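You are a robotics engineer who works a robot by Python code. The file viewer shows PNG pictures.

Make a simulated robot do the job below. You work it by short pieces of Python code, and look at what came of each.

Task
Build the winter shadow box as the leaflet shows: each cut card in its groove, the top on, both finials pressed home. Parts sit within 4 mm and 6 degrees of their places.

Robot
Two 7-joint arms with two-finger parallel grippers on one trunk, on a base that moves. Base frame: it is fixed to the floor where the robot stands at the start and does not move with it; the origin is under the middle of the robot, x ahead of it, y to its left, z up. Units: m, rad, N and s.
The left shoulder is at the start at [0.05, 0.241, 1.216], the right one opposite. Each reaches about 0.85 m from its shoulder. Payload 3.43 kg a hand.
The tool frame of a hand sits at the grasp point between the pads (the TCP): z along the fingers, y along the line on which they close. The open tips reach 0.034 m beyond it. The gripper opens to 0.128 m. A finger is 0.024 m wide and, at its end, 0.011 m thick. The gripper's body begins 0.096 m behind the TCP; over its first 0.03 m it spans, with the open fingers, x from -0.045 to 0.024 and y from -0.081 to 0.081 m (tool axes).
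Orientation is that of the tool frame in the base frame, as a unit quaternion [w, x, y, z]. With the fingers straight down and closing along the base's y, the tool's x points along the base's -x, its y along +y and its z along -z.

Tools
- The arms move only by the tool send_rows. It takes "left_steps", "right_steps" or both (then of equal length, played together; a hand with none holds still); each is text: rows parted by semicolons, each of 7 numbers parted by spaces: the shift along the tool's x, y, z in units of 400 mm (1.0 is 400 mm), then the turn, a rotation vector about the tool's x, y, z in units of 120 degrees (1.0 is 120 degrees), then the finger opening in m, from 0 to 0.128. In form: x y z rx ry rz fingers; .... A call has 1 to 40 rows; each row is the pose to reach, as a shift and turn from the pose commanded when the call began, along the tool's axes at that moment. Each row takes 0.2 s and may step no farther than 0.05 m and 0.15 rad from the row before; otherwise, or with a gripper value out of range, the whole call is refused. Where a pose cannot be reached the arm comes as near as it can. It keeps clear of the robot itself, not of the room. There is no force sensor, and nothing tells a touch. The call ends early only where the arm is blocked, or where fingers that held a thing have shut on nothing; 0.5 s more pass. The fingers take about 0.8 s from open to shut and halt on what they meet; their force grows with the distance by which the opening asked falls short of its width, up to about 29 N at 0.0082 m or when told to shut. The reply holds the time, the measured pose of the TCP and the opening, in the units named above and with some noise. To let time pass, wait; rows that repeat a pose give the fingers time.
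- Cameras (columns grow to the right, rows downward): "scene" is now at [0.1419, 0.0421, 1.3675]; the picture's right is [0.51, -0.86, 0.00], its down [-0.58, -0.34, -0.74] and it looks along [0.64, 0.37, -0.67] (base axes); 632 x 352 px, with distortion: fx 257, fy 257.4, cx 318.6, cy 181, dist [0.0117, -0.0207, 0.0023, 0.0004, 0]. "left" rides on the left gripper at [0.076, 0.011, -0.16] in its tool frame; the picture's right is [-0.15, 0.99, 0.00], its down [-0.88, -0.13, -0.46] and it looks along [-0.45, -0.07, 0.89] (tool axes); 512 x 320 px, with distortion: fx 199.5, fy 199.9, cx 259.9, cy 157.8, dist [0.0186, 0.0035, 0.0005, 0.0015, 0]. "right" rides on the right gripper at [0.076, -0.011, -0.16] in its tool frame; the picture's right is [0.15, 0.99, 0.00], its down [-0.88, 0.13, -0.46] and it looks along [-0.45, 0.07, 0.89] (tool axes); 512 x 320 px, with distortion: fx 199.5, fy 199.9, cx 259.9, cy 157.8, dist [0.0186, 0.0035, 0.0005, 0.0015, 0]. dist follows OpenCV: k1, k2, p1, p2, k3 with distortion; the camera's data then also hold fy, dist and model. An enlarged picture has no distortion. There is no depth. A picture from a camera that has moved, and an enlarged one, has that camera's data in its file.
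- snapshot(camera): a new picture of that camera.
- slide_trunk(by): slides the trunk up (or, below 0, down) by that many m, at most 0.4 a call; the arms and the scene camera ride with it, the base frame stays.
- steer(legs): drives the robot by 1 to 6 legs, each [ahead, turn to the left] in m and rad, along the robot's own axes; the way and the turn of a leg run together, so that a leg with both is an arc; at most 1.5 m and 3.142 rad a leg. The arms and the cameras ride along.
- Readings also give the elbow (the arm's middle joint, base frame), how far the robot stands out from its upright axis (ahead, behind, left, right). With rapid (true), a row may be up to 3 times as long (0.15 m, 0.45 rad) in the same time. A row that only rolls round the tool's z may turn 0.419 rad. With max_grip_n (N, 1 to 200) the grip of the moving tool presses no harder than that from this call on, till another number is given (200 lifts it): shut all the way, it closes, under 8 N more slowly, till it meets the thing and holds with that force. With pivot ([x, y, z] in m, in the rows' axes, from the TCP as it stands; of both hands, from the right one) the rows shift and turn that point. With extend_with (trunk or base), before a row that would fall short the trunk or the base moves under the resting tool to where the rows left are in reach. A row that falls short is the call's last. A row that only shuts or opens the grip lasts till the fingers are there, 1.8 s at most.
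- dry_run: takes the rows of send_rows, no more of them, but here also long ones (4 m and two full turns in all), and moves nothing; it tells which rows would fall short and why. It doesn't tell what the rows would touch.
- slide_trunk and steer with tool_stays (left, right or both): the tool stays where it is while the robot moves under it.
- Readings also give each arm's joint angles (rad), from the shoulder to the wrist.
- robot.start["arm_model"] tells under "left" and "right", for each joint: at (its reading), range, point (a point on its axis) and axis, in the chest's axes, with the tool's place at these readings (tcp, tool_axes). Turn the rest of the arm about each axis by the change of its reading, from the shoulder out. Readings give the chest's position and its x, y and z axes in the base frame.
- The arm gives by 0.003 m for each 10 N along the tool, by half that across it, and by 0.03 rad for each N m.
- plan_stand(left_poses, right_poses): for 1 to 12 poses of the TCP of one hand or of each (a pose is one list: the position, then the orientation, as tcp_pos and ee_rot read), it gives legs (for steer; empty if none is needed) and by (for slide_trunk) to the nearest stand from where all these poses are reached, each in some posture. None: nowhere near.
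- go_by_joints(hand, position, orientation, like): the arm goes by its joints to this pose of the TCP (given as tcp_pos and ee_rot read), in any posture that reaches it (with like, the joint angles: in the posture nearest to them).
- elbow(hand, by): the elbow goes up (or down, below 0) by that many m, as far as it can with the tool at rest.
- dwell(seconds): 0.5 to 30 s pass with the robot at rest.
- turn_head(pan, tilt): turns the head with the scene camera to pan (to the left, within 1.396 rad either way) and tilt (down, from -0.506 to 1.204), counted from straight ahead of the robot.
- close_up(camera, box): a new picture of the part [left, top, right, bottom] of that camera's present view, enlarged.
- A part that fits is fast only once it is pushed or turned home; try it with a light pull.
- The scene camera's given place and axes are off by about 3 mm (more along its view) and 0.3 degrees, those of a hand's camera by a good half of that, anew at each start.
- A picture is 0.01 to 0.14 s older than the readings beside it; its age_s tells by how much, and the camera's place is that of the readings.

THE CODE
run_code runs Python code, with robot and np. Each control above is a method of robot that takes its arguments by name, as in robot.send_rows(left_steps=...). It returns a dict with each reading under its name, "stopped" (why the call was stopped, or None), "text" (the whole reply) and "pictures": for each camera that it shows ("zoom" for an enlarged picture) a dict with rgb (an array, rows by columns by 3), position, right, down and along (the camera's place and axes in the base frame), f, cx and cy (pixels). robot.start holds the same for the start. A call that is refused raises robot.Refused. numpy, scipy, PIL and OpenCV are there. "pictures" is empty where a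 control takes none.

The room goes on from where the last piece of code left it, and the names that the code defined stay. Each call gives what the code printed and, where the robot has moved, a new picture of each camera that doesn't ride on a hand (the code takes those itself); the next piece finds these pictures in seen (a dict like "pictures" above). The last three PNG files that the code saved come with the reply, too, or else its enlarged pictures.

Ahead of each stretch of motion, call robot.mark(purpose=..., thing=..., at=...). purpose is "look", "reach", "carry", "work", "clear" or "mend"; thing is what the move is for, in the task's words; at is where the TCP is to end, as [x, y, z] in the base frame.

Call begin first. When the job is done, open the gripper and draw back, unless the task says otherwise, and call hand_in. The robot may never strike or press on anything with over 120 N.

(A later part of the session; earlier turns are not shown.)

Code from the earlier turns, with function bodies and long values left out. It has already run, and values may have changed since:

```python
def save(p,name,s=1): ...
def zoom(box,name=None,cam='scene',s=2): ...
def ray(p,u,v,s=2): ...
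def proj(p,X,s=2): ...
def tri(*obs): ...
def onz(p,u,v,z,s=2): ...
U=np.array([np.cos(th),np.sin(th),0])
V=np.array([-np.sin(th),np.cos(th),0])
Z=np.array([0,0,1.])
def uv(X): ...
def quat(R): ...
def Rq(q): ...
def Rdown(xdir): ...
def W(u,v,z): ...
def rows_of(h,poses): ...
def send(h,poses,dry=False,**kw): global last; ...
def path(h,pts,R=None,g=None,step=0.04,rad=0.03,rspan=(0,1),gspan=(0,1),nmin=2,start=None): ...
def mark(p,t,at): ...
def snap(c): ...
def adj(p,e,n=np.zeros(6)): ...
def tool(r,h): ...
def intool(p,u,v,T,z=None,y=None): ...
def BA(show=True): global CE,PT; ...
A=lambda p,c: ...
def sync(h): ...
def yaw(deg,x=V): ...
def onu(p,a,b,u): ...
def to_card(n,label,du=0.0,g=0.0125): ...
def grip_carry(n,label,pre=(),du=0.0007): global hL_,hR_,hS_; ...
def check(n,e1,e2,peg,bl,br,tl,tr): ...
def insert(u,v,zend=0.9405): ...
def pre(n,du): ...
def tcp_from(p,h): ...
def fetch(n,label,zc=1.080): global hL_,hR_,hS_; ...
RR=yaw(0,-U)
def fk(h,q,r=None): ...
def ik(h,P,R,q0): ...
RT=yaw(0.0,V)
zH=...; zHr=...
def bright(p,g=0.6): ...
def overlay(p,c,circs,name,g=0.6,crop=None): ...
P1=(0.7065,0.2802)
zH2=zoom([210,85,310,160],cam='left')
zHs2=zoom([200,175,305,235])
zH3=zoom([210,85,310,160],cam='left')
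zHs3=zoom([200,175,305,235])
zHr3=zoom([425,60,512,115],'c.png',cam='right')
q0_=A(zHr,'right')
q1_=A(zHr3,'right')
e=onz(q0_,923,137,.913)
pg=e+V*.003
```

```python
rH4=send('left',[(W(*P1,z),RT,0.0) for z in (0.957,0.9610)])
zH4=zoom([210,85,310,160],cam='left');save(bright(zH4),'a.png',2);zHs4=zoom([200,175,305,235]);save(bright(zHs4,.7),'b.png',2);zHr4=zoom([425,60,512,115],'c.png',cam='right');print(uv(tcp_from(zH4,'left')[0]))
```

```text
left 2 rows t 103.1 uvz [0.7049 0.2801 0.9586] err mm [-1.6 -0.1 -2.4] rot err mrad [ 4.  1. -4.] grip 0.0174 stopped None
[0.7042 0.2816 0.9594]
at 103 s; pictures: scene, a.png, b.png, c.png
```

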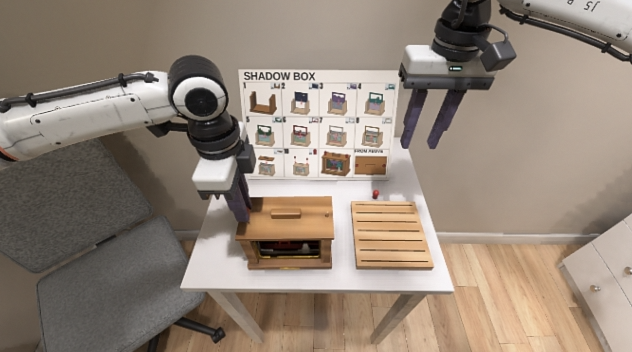

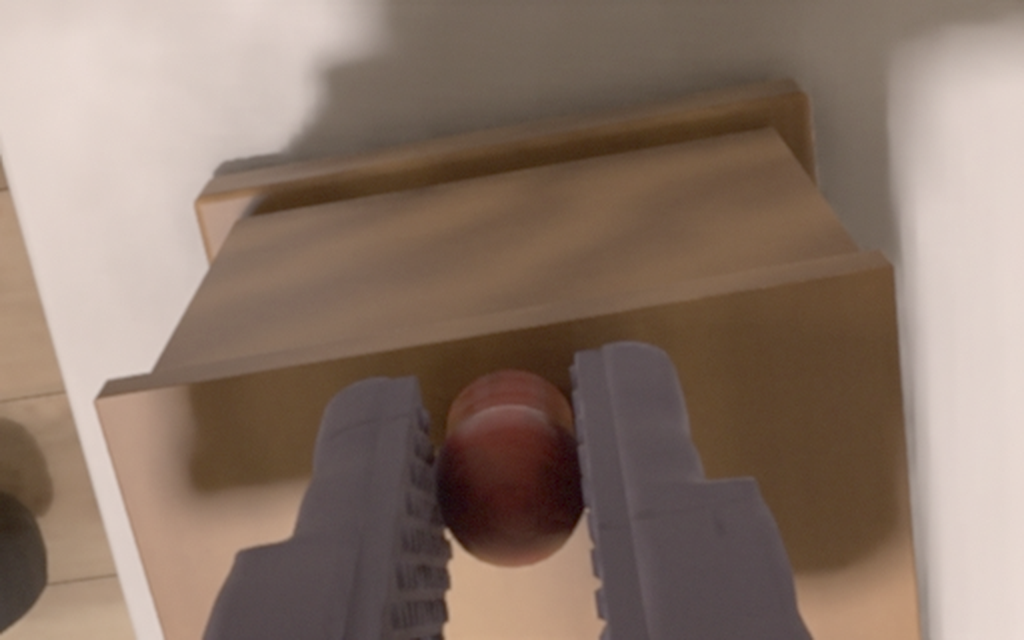

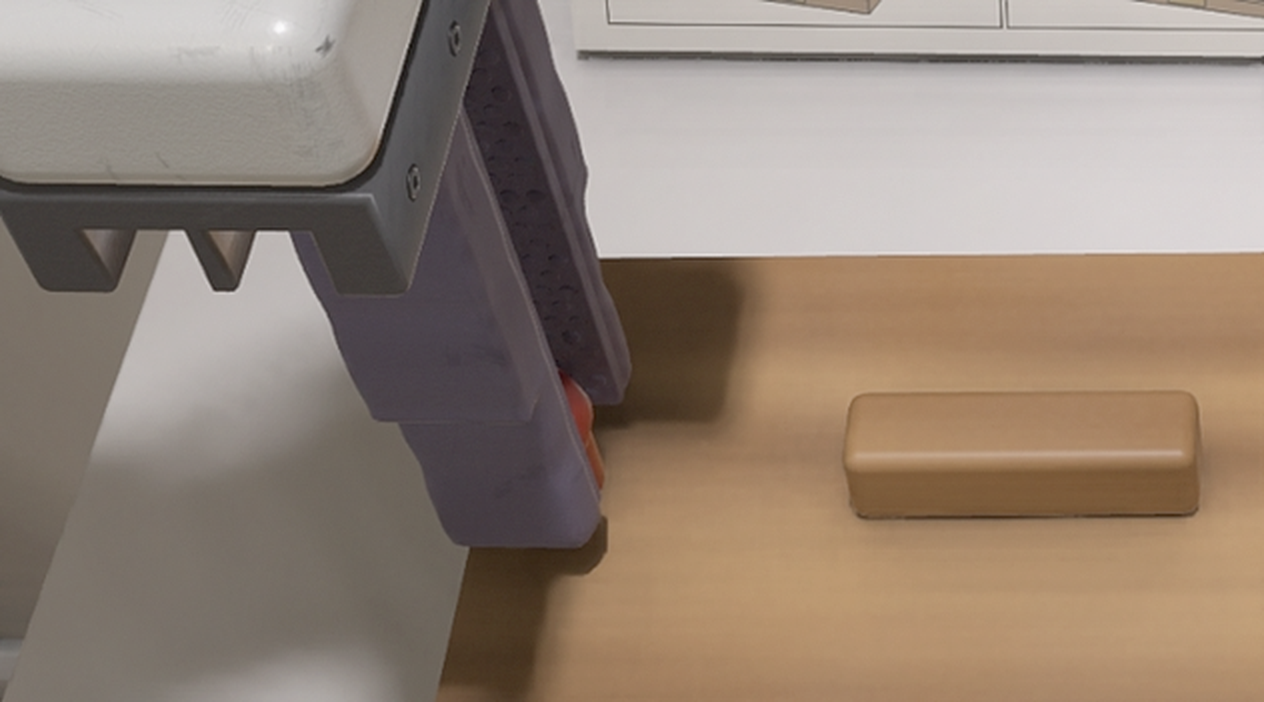

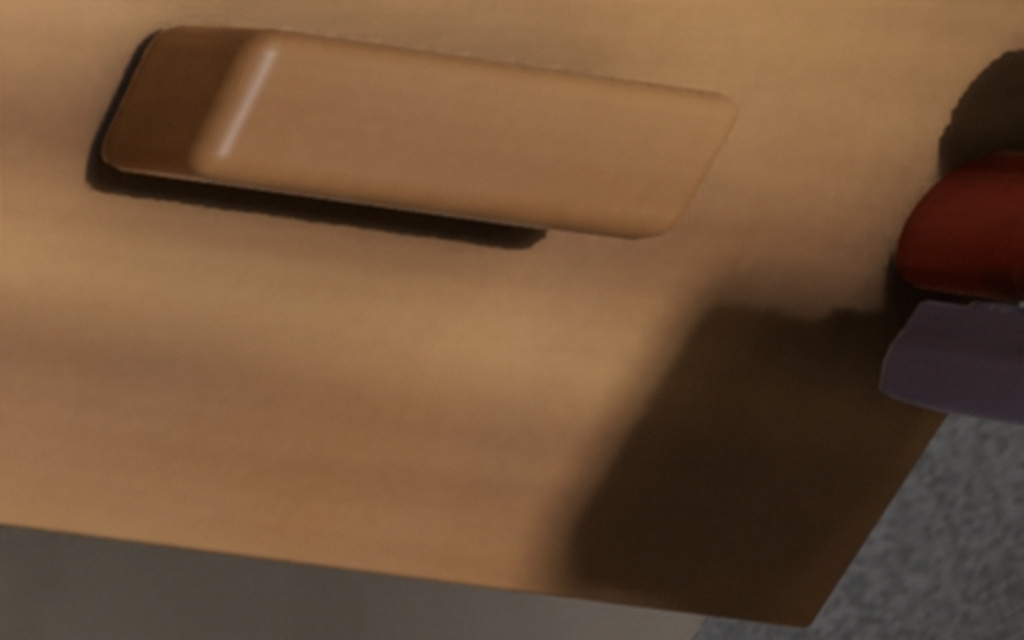

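```python
mark('clear','left finial',W(0.67,0.50,1.10))
p=W(*P1,0.9580)
send('left',[(p,RT,0.0),(p,RT,0.04)])
send('left',path('left',[p+Z*0.06,W(0.67,0.50,1.10)],yaw(0,-U),0.04,rad=0.035,rspan=(.15,1)))
F2=(0.8590,-0.0259);mark('reach','right finial',W(*F2,0.824))
rK=send('right',path('right',[W(*F2,0.93),W(*F2,0.848)],RR,0.036,rad=0.05,step=0.035))
zK=zoom([210,85,310,160],'a.png',cam='right');zKs=zoom([222,185,342,275],'b.png');zKl=zoom([20,90,190,200],'c.png',cam='left')
```

```text
left 2 rows t 104.1 uvz [0.7052 0.2799 0.9581] err mm [-1.3 -0.3  0.1] rot err mrad [ 4.  1. -4.] grip 0.0396 stopped None
left 17 rows t 108.0 uvz [0.6702 0.5003 1.1005] err mm [0.2 0.3 0.5] rot err mrad [-0. -2. -0.] grip 0.0396 stopped None
right 9 rows t 110.2 uvz [ 0.8585 -0.0255  0.8459] err mm [-0.5  0.4 -2.1] rot err mrad [ 4. -3. -6.] grip 0.0376 stopped None
at 110 s; pictures: scene, a.png, b.png, c.png
```

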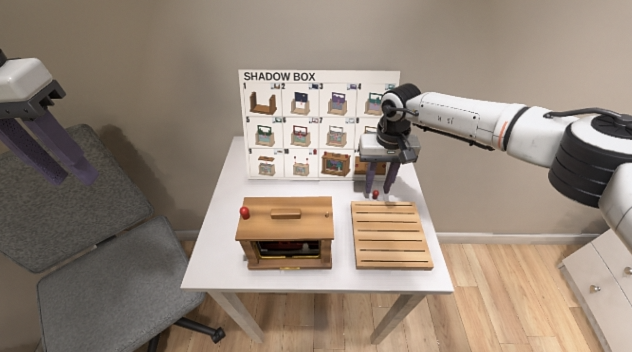

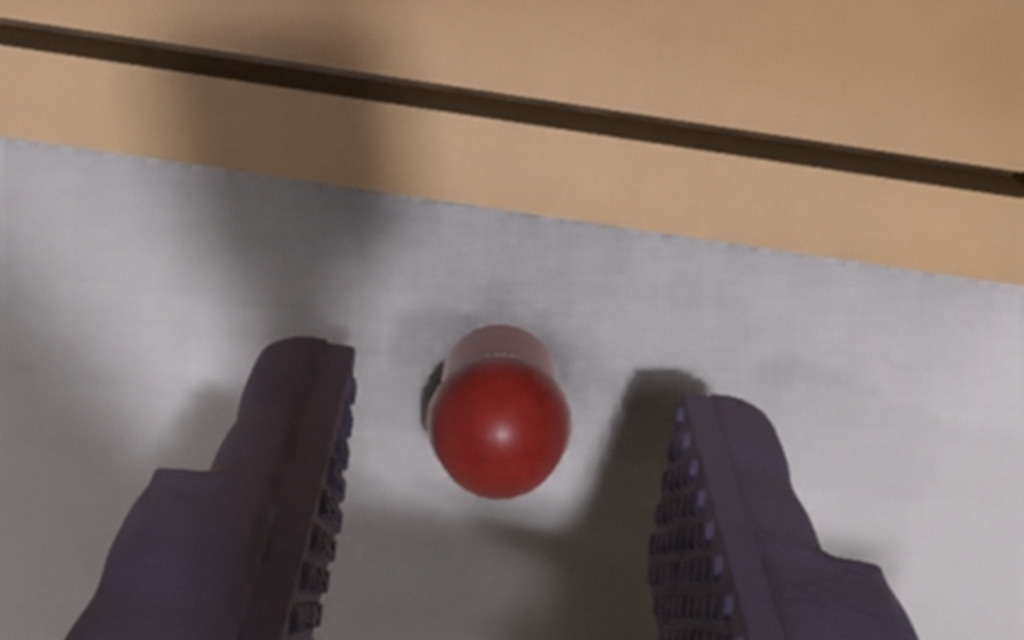

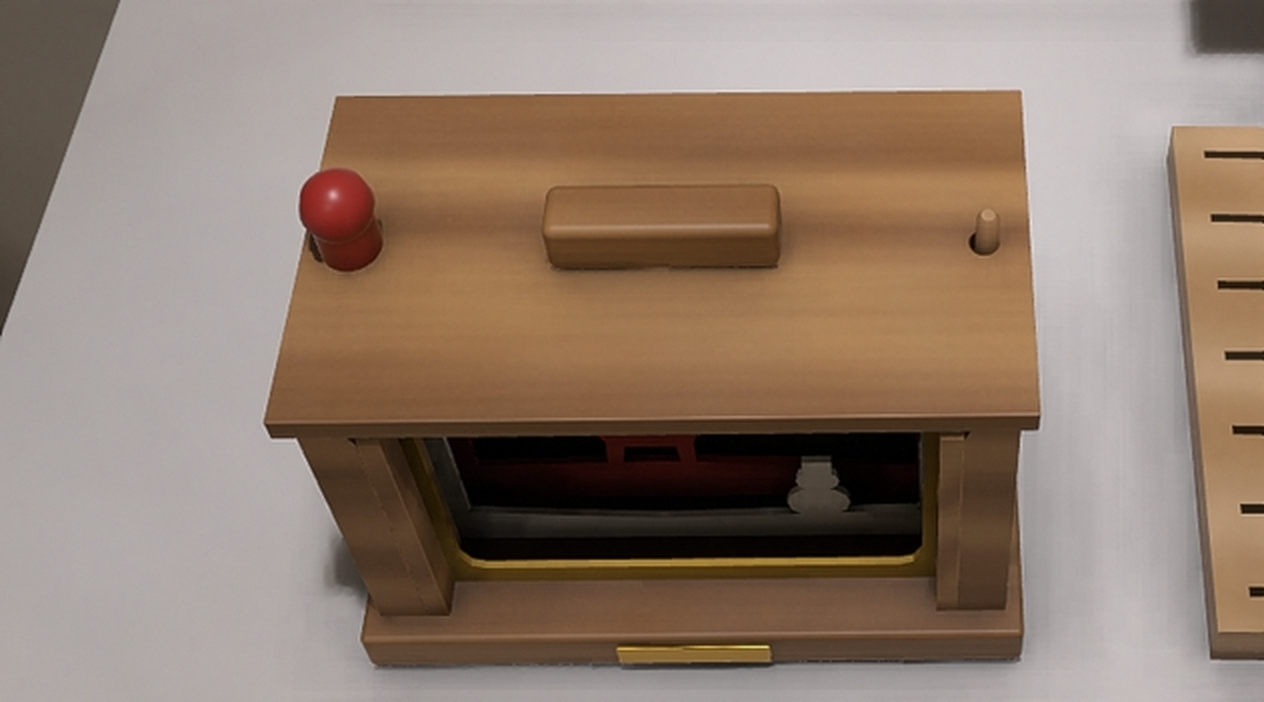

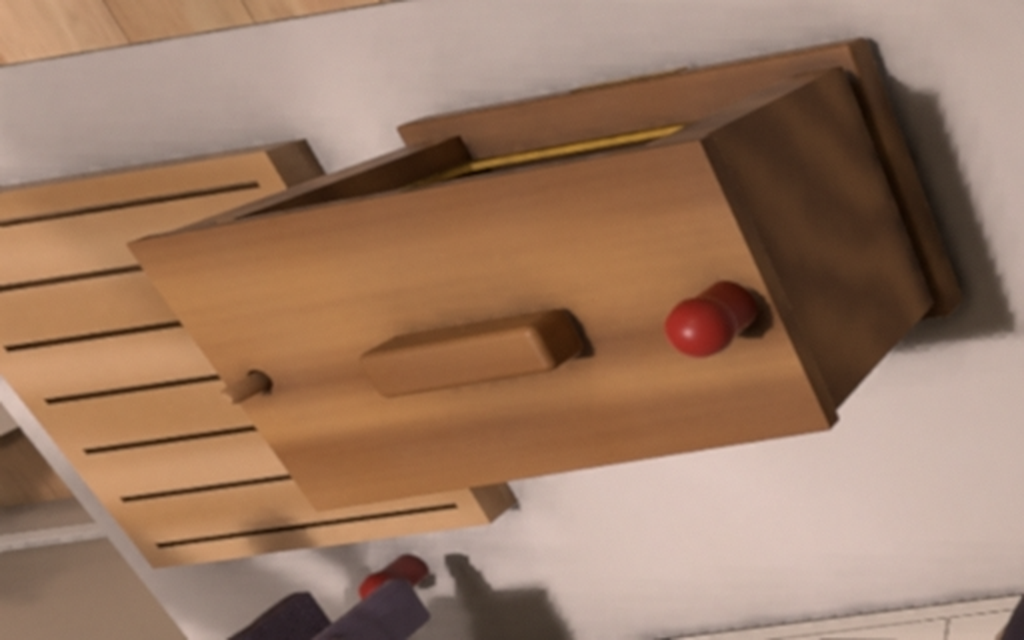

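```python
q=A(zK,'right');T=tcp_from(zK,'right');print(uv(T[0]))
a=intool(q,354,347,T,z=.033);b=intool(q,686,395,T,z=.033);c=intool(q,500,425,T,z=.847-.798);print(a,b,(a+b)/2,c)
qs=A(zKs,'scene');ql=A(zKl,'left')
for n,a,b in [('FR',(1040,416),(127,244)),('FL',(264,423),(700,141)),('BL',(336,97),(831,428)),('pR',(988,214),(229,396)),('ball',(337,204),(699,326))]:
    t=tri((qs,*a),(ql,*b));print(n,uv(t[0]),t[1])
print(uv(onz(qs,988,214,.926)))
zoom([350,160,410,205],'a.png');
```

```text
[ 0.8596 -0.0252  0.8472]
[ 0.0128 -0.0206  0.033 ] [0.0126 0.0191 0.033 ] [ 0.0127 -0.0008  0.033 ] [-0.0003 -0.0015  0.049 ]
FR [0.6563 0.102  0.9151] [np.float64(0.3), np.float64(0.3)]
FL [0.6528 0.2913 0.9148] [np.float64(0.2), np.float64(0.2)]
BL [0.7529 0.2934 0.9143] [np.float64(0.3), np.float64(0.3)]
pR [0.7068 0.1143 0.9267] [np.float64(0.4), np.float64(0.4)]
ball [0.7037 0.2792 0.9343] [np.float64(0.3), np.float64(0.3)]
[0.7077 0.1142 0.926 ]
at 110 s; pictures: a.png
```

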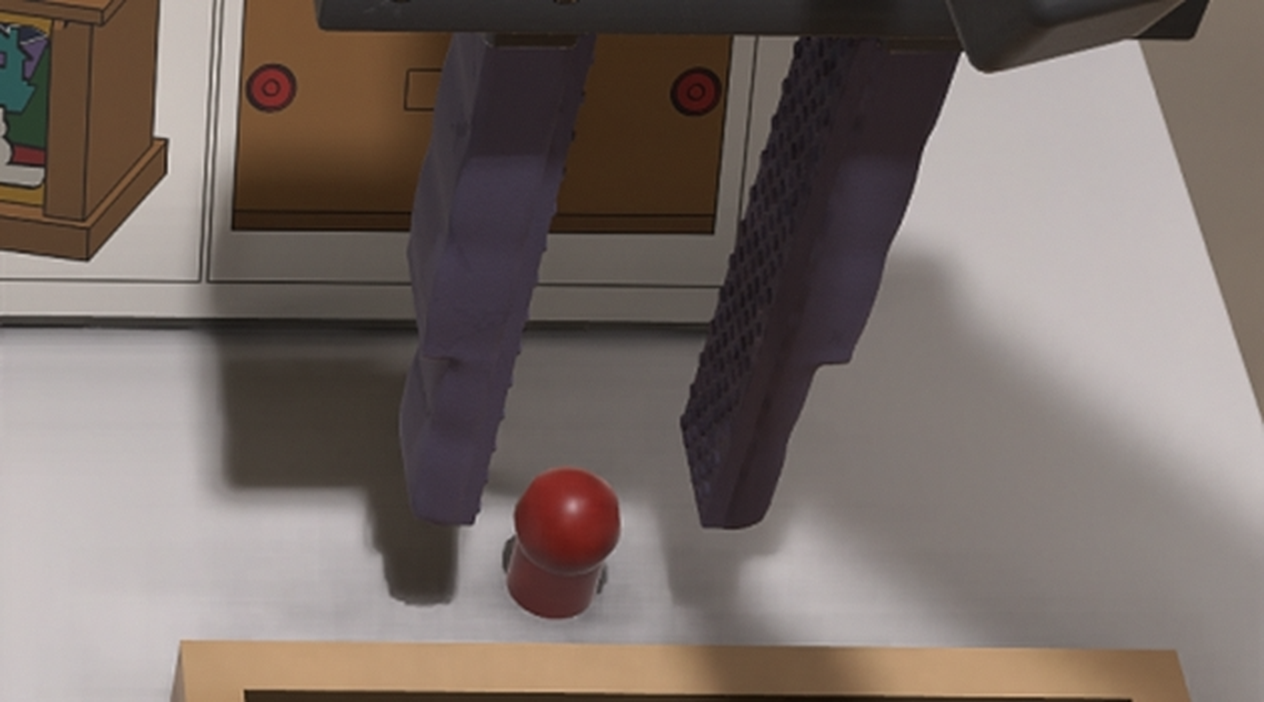

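```python
F2=(0.8598,-0.0265)
rG=send('right',[(W(*F2,0.842),RR,0.032),(W(*F2,0.832),RR,0.028),(W(*F2,0.8245),RR,0.028),(W(*F2,0.8245),RR,0.0)],max_grip_n=20)
zG=zoom([210,85,310,160],cam='right');print(uv(tcp_from(zG,'right')[0]))
if not rG['stopped'] and 0.013<rG['right_grip_width']<0.02:
    P2=(0.7075,0.1141);mark('carry','right finial',W(*P2,0.966))
    rH=send('right',path('right',[W(*F2,0.998),W(*P2,0.998),W(*P2,0.978)],RR,0.0,rad=[0.07,0.02],step=0.04))
    zH=zoom([210,85,310,160],'a.png',cam='right');zHs=zoom([275,180,380,240],'b.png');zHl=zoom([0,115,110,185],'c.png',cam='left')
```

```text
right 4 rows t 111.9 uvz [ 0.8591 -0.0273  0.8241] err mm [-0.7 -0.8 -0.4] rot err mrad [ 0.  0. -2.] grip 0.0174 stopped None
[ 0.86   -0.0273  0.8248]
right 12 rows t 114.7 uvz [0.7083 0.1154 0.9767] err mm [ 0.8  1.3 -1.3] rot err mrad [ 2. -0. -2.] grip 0.0174 stopped None
at 115 s; pictures: scene, a.png, b.png, c.png
```

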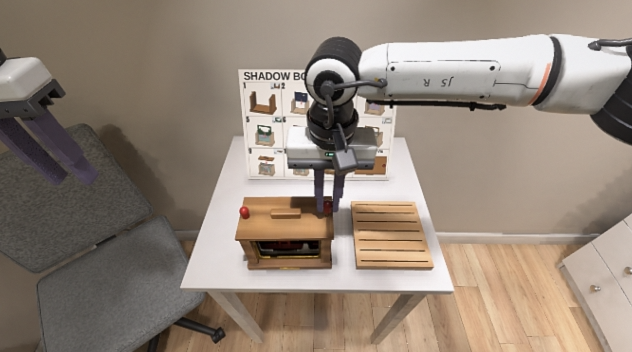

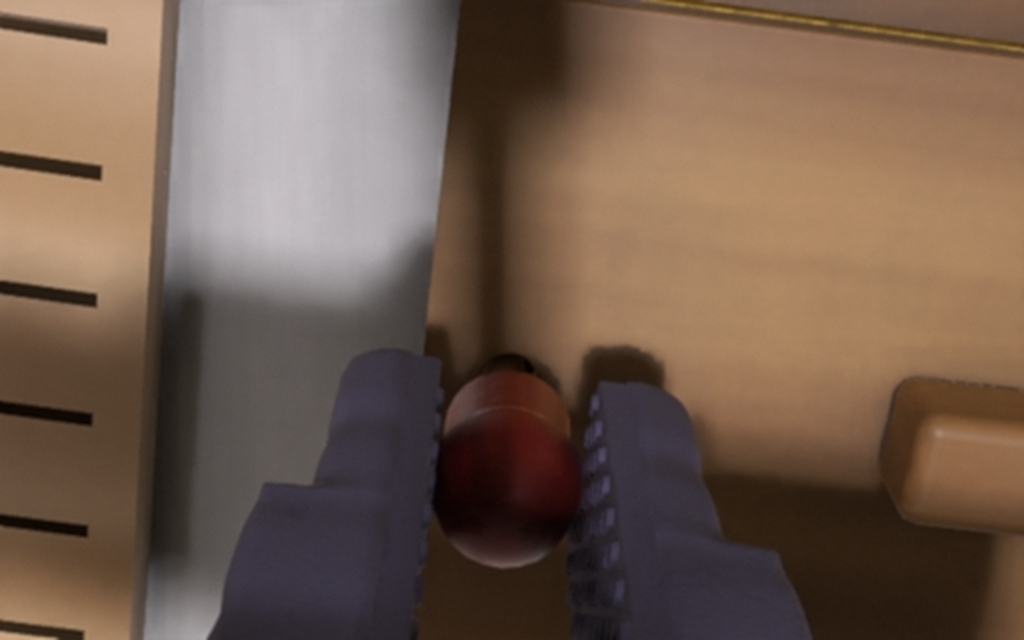

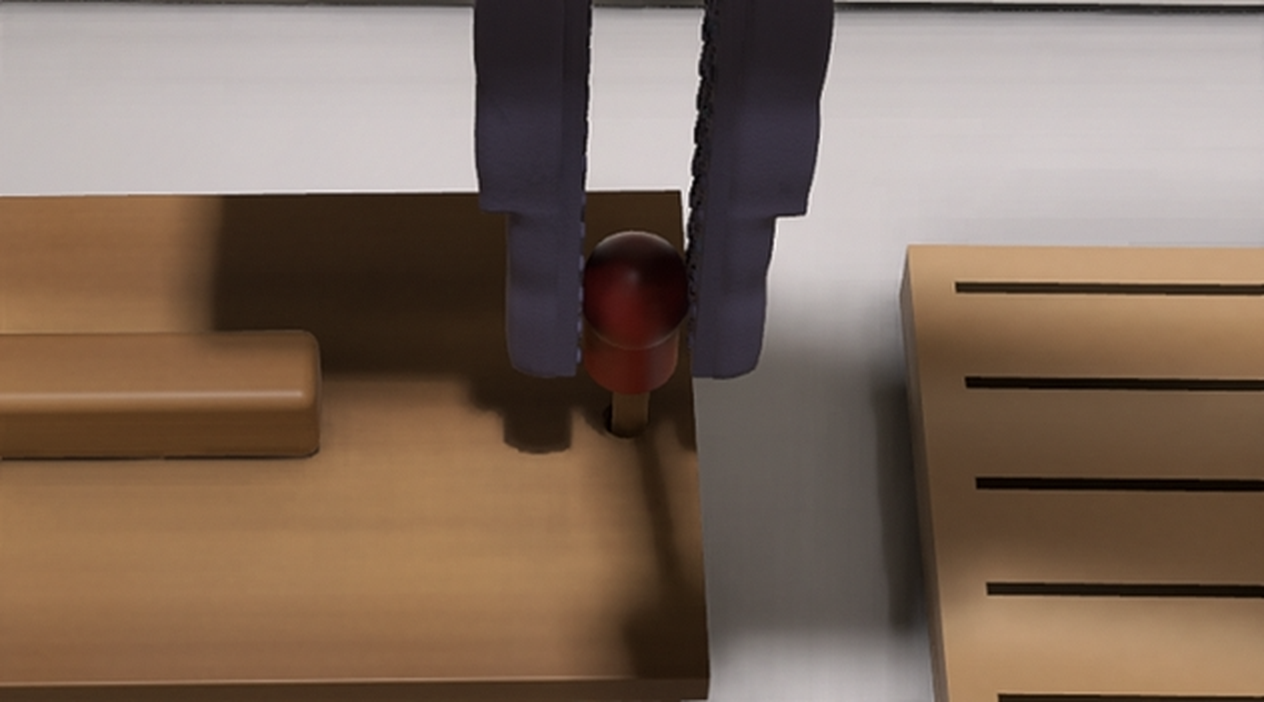

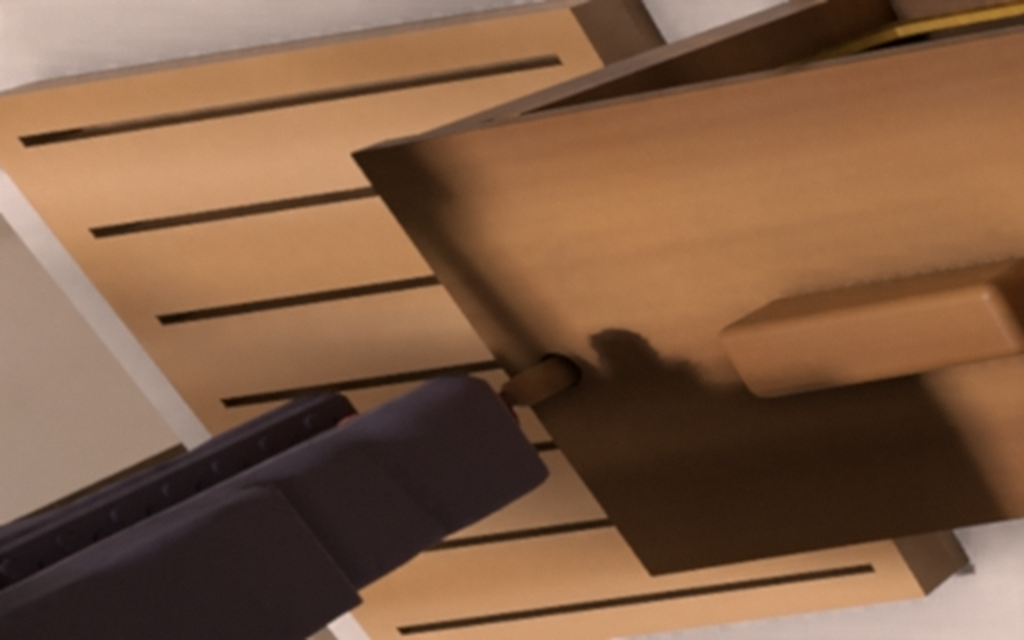

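```python
qs=A(zHs,'scene');qr=A(zH,'right');ql=A(zHl,'left');T=tcp_from(zH,'right');print(uv(T[0]))
for gap in (.017,.019,.021):
    print(gap,'scene foot-peg',1000*uv(onz(qs,631,356,.913+gap)-onz(qs,628,419,.913)),'ball-peg',1000*uv(onz(qs,636,284,.913+gap+.0192)-onz(qs,628,419,.913)),
      'hand foot-peg',1000*uv(onz(qr,507,437,T[0][2]-.0445)-onz(qr,505,384,T[0][2]-.0445-gap)))
def onv(p,a,b,v):
    o,d=ray(p,a,b);return o+d*(v-o@V)/(d@V)
print('left cam: peg',uv(onv(ql,556,373,.114)),'finger corners',uv(onv(ql,484,379,.133)),uv(onv(ql,548,472,.133)))
overlay(zH,'right',[(onz(qr,507,437,T[0][2]-.0445),.0078,(0,255,0)),(onz(qr,505,384,T[0][2]-.0635),.003,(0,255,255))],'a.png',g=.5,crop=(330,280,700,600))
overlay(zHs,'scene',[(onz(qs,631,356,.932),.0078,(0,255,0)),(onz(qs,628,419,.913),.003,(0,255,255))],'b.png',g=.5,crop=(480,210,800,480))
```

```text
[0.7083 0.1155 0.9794]
0.017 scene foot-peg [ 1.5535 -0.0768 17.    ] ball-peg [ 2.7541 -0.3932 36.2   ] hand foot-peg [ 1.0879  0.429  17.    ]
0.019 scene foot-peg [ 0.1739  0.0025 19.    ] ball-peg [ 1.3036 -0.3086 38.2   ] hand foot-peg [ 0.3941  0.3313 19.    ]
0.021 scene foot-peg [-1.2057  0.0818 21.    ] ball-peg [-0.1469 -0.224  40.2   ] hand foot-peg [-0.2996  0.2336 21.    ]
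left cam: peg [0.707 0.114 0.916] finger corners [0.6965 0.133  0.945 ] [0.7172 0.133  0.9451]
at 115 s; pictures: a.png, b.png
```

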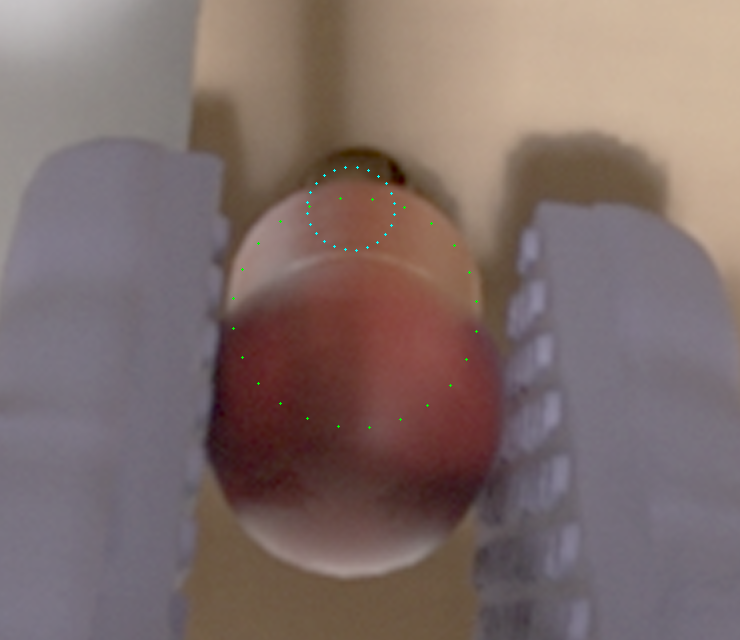

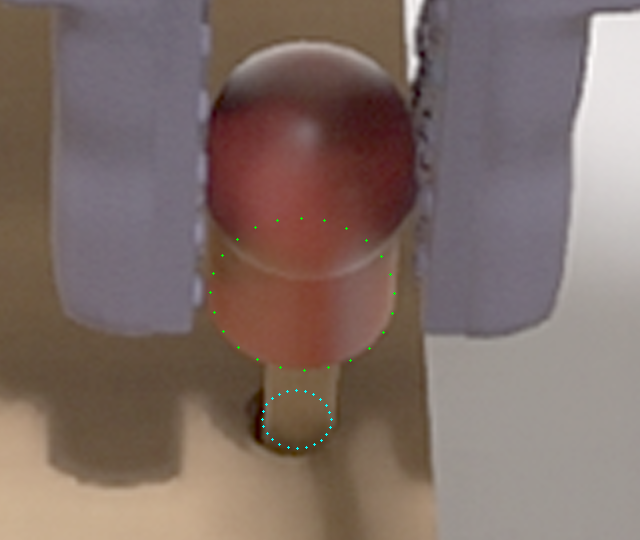

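```python
P2=(0.7073,0.1140);mark('work','right finial',W(*P2,0.959))
rH3=send('right',[(W(*P2,z),RR,0.0) for z in (0.975,0.972,0.969,0.9655,0.962,0.9585,0.9555,0.9525)])
zH3=zoom([210,85,310,160],'a.png',cam='right');zHs3=zoom([275,180,380,240],'b.png');zHl3=zoom([0,115,110,185],'c.png',cam='left');print(uv(tcp_from(zH3,'right')[0]))
```

```text
right 8 rows t 116.5 uvz [0.7074 0.114  0.958 ] err mm [ 0.1 -0.   5.5] rot err mrad [ 1. -4. -6.] grip 0.0174 stopped None
[0.7079 0.1134 0.9597]
at 117 s; pictures: scene, a.png, b.png, c.png
```

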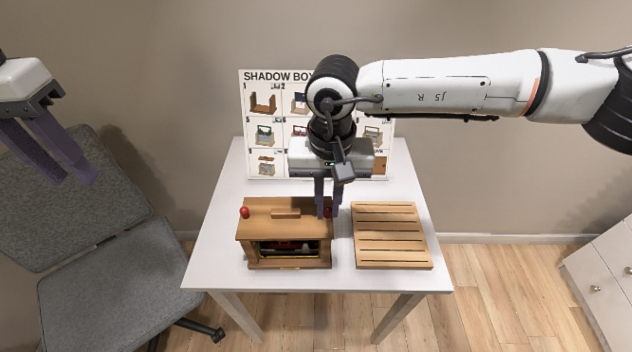

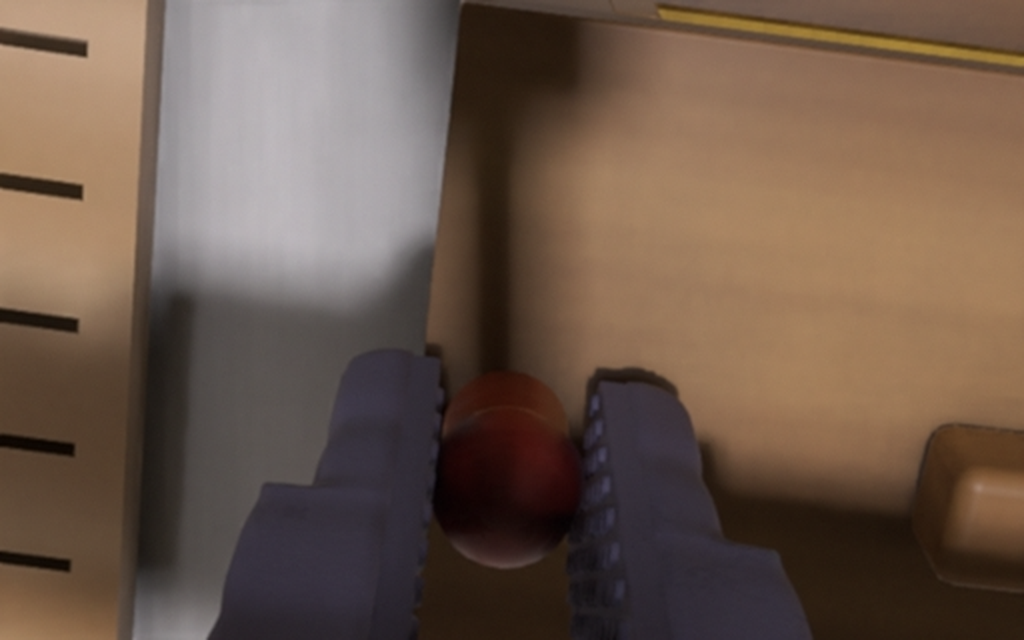

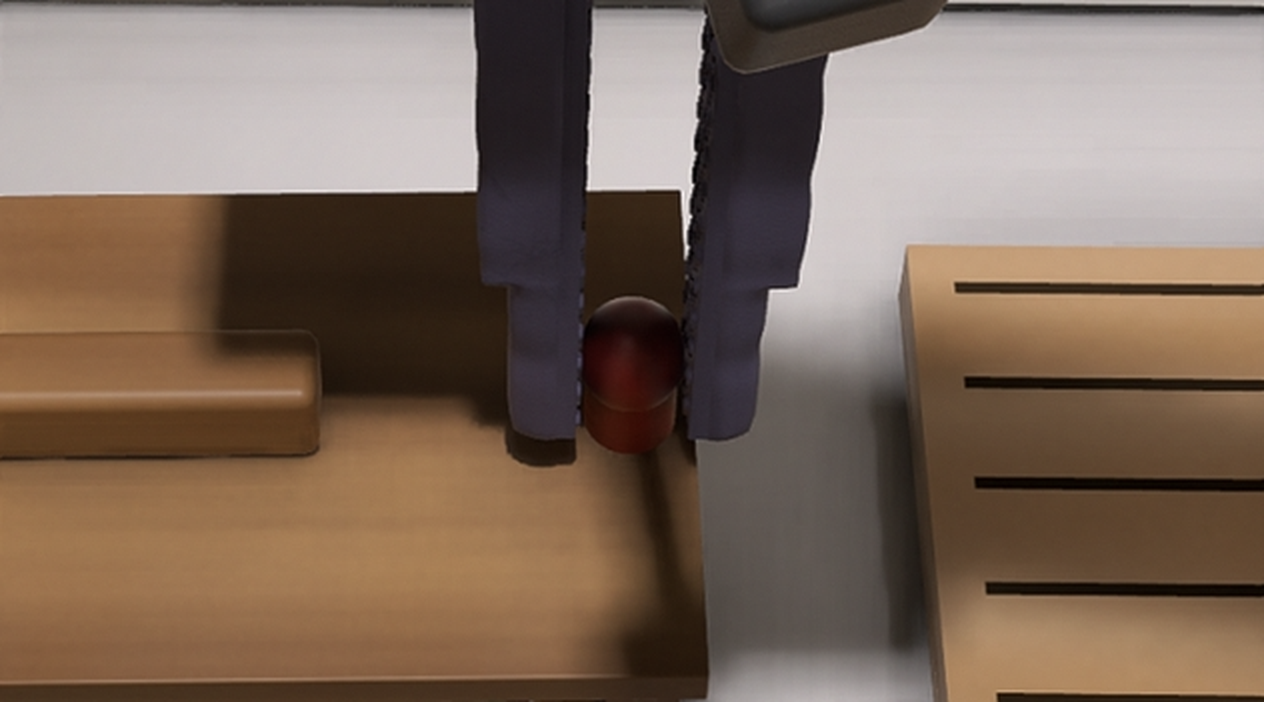

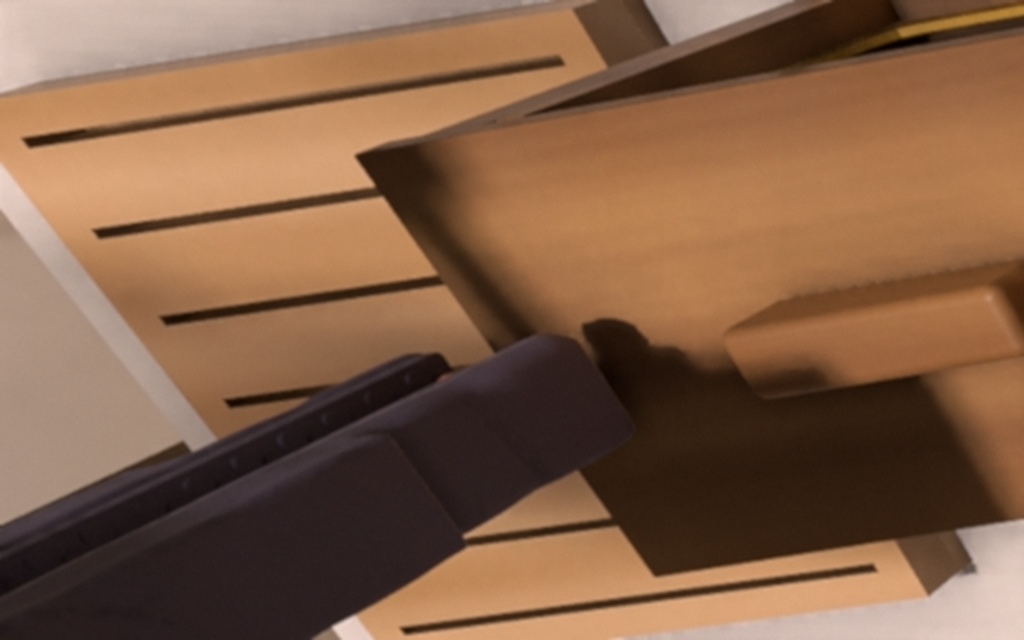

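```python
rH4=send('right',[(W(*P2,z),RR,0.0) for z in (0.957,0.9612)])
zH4=zoom([210,85,310,160],'a.png',cam='right');zHs4=zoom([275,180,380,240],'b.png');zHl4=zoom([0,115,110,185],'c.png',cam='left');print(uv(tcp_from(zH4,'right')[0]))
```

```text
right 2 rows t 117.1 uvz [0.7075 0.114  0.9579] err mm [ 0.2  0.  -3.3] rot err mrad [ 0.  0. -2.] grip 0.0174 stopped None
[0.7073 0.1144 0.9601]
at 117 s; pictures: scene, a.png, b.png, c.png
```

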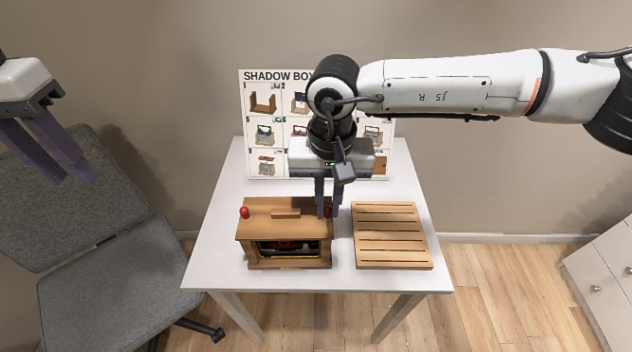

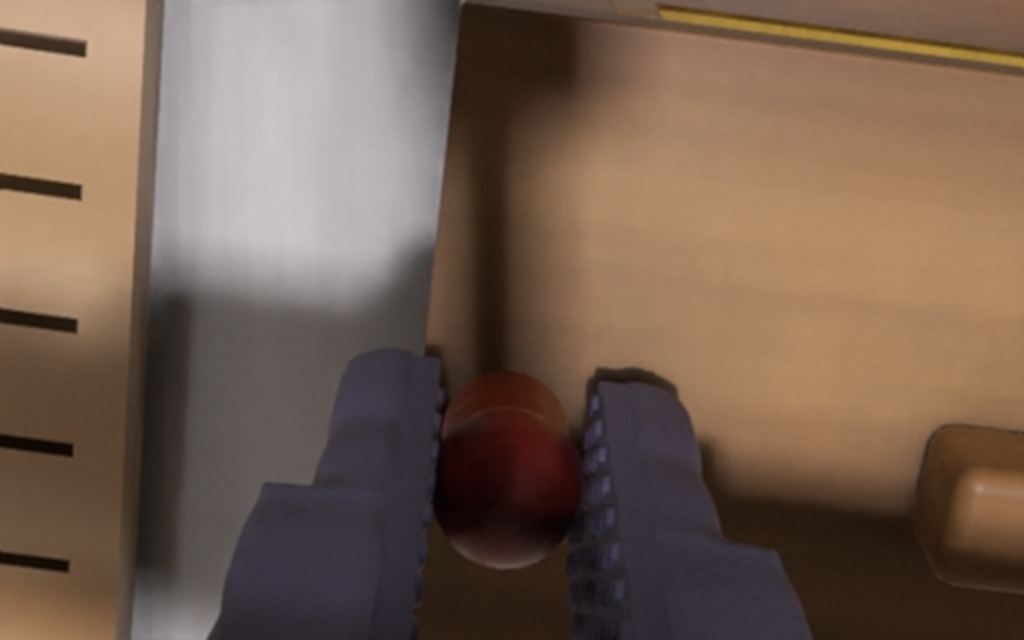

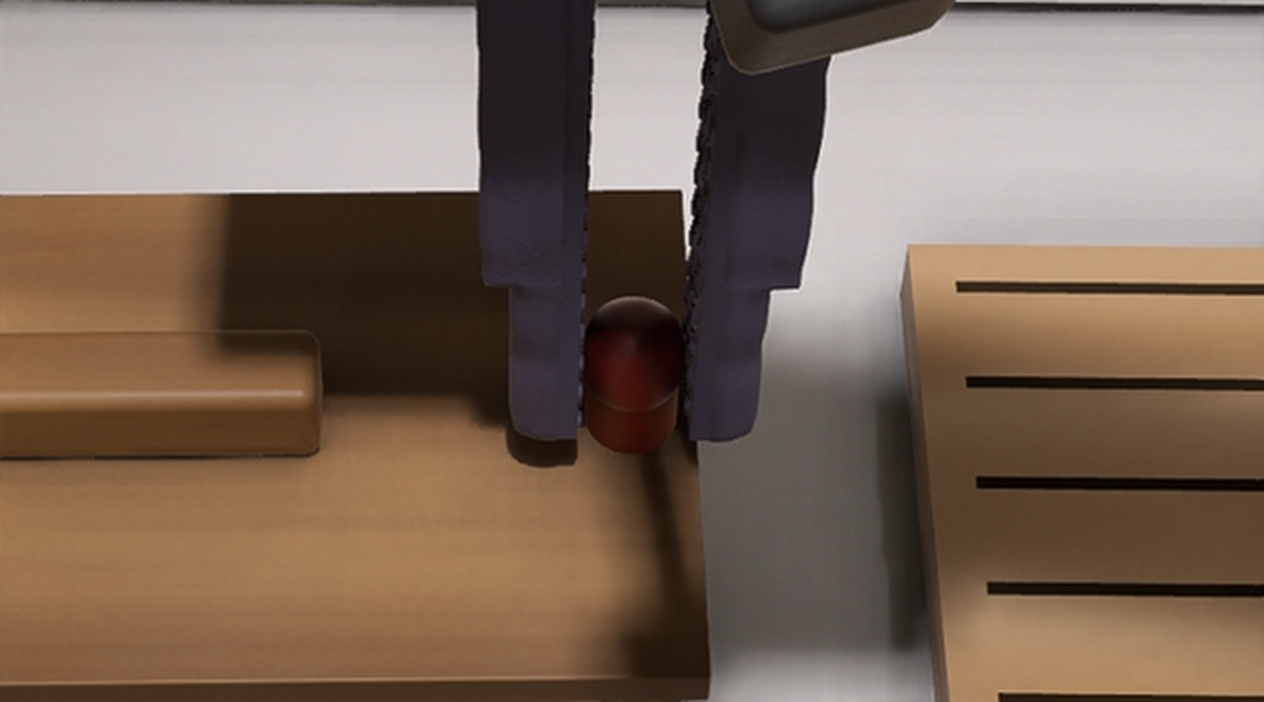

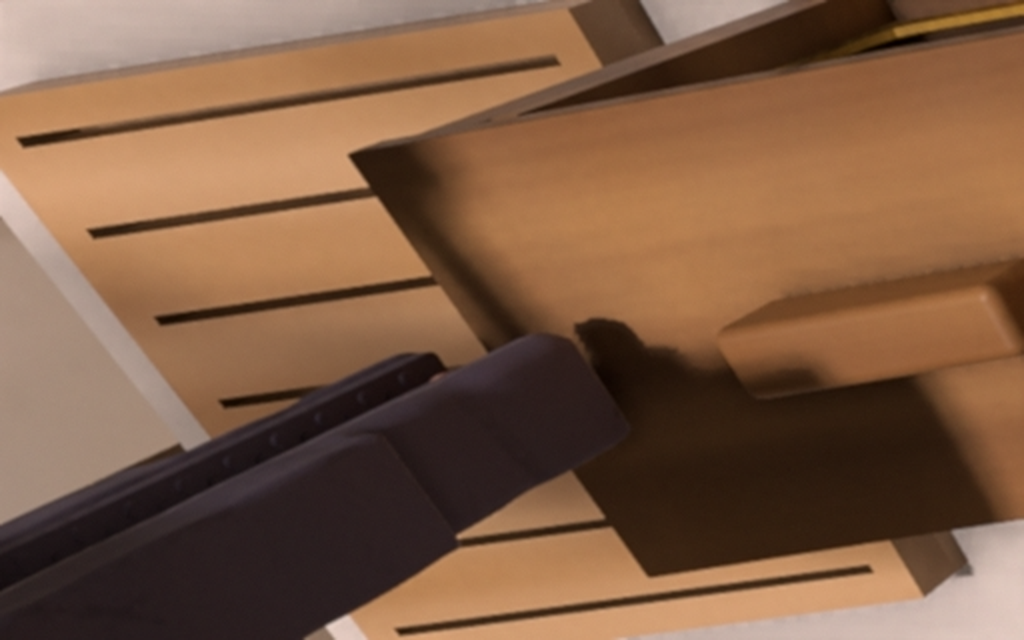

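```python
PE=W(0.62,-0.08,1.08);mark('clear','right finial',PE)
p=W(*P2,0.9588)
send('right',[(p,RR,0.045)])
send('right',path('right',[p+Z*0.06,PE],RR,0.08,rad=0.035,gspan=(.2,.8)))
zEs=zoom([225,188,345,275],'a.png');zEl=zoom([20,90,190,200],'b.png',cam='left');zEr=zoom([340,90,512,210],'c.png',cam='right')
```

```text
right 1 rows t 117.9 uvz [0.7079 0.1139 0.9593] err mm [ 0.6 -0.1  0.5] rot err mrad [ 0.  0. -2.] grip 0.0455 stopped None
right 9 rows t 120.3 uvz [ 0.6191 -0.0781  1.0787] err mm [-0.9  1.9 -1.3] rot err mrad [ 0.  0. -0.] grip 0.0803 stopped None
at 120 s; pictures: scene, a.png, b.png, c.png
```

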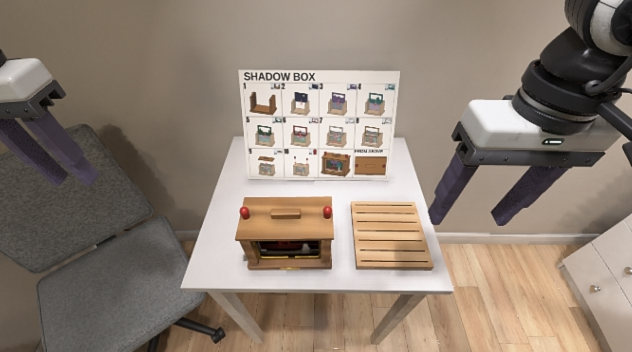

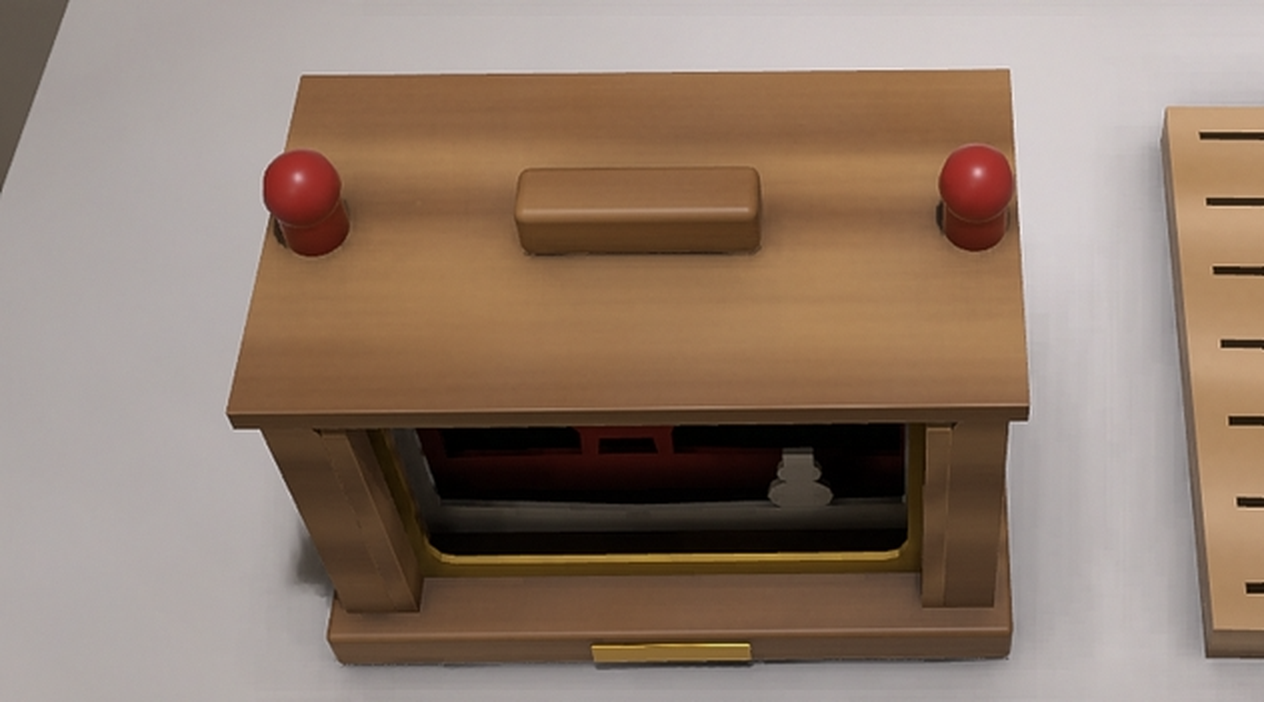

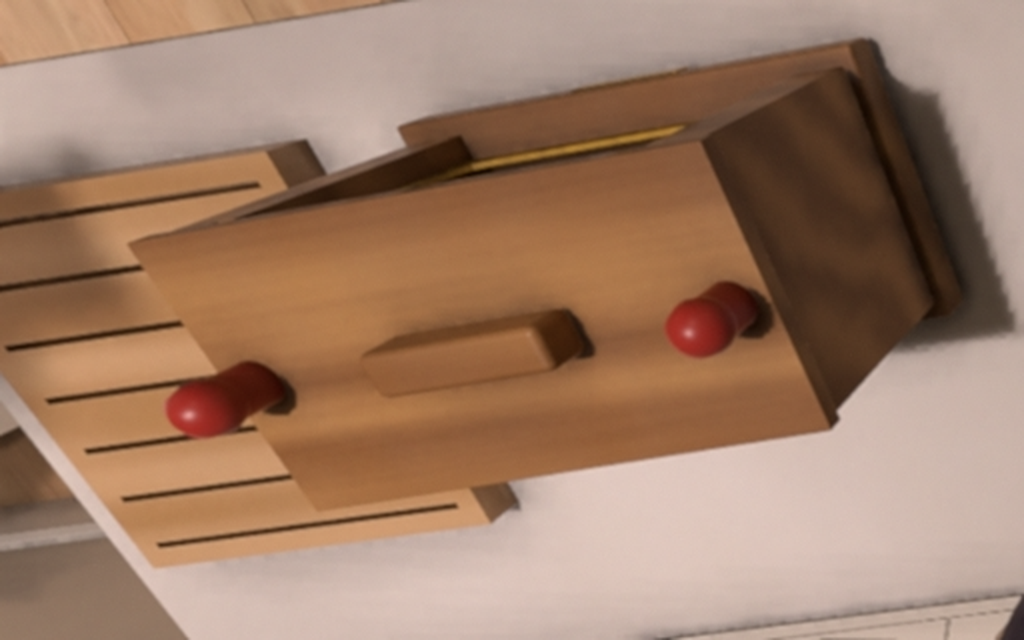

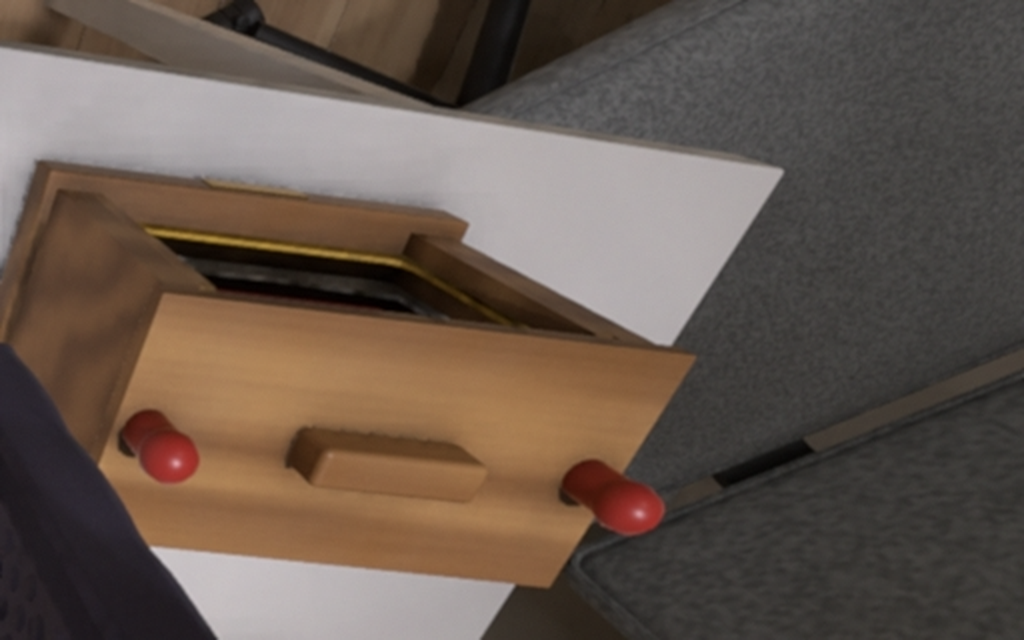

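```python
qs=A(zEs,'scene');ql=A(zEl,'left');qr=A(zEr,'right')
for n,a,b,c in [('top FR',(1029,407),(128,244),(161,293)),('top FL',(226,414),(700,141),(696,355)),('top BL',(301,76),(831,428),(550,588)),('ball L',(302,187),(699,326),(630,507)),('ball R',(976,181),(200,409),(169,456))]:
    t=tri((qs,*a),(ql,*b),(qr,*c));print(n,uv(t[0]),t[1])
```

```text
top FR [0.6571 0.1018 0.9131] [np.float64(0.4), np.float64(0.2), np.float64(0.3)]
top FL [0.6533 0.2916 0.9134] [np.float64(0.4), np.float64(0.2), np.float64(0.3)]
top BL [0.7536 0.2938 0.9137] [np.float64(0.2), np.float64(0.7), np.float64(0.4)]
ball L [0.7041 0.2797 0.9335] [np.float64(0.4), np.float64(0.5), np.float64(0.1)]
ball R [0.7067 0.114  0.9343] [np.float64(0.5), np.float64(0.3), np.float64(0.4)]
at 120 s; pictures: none, as the robot has not moved
```

Request:
hand_in()

```text
Handed in.
```

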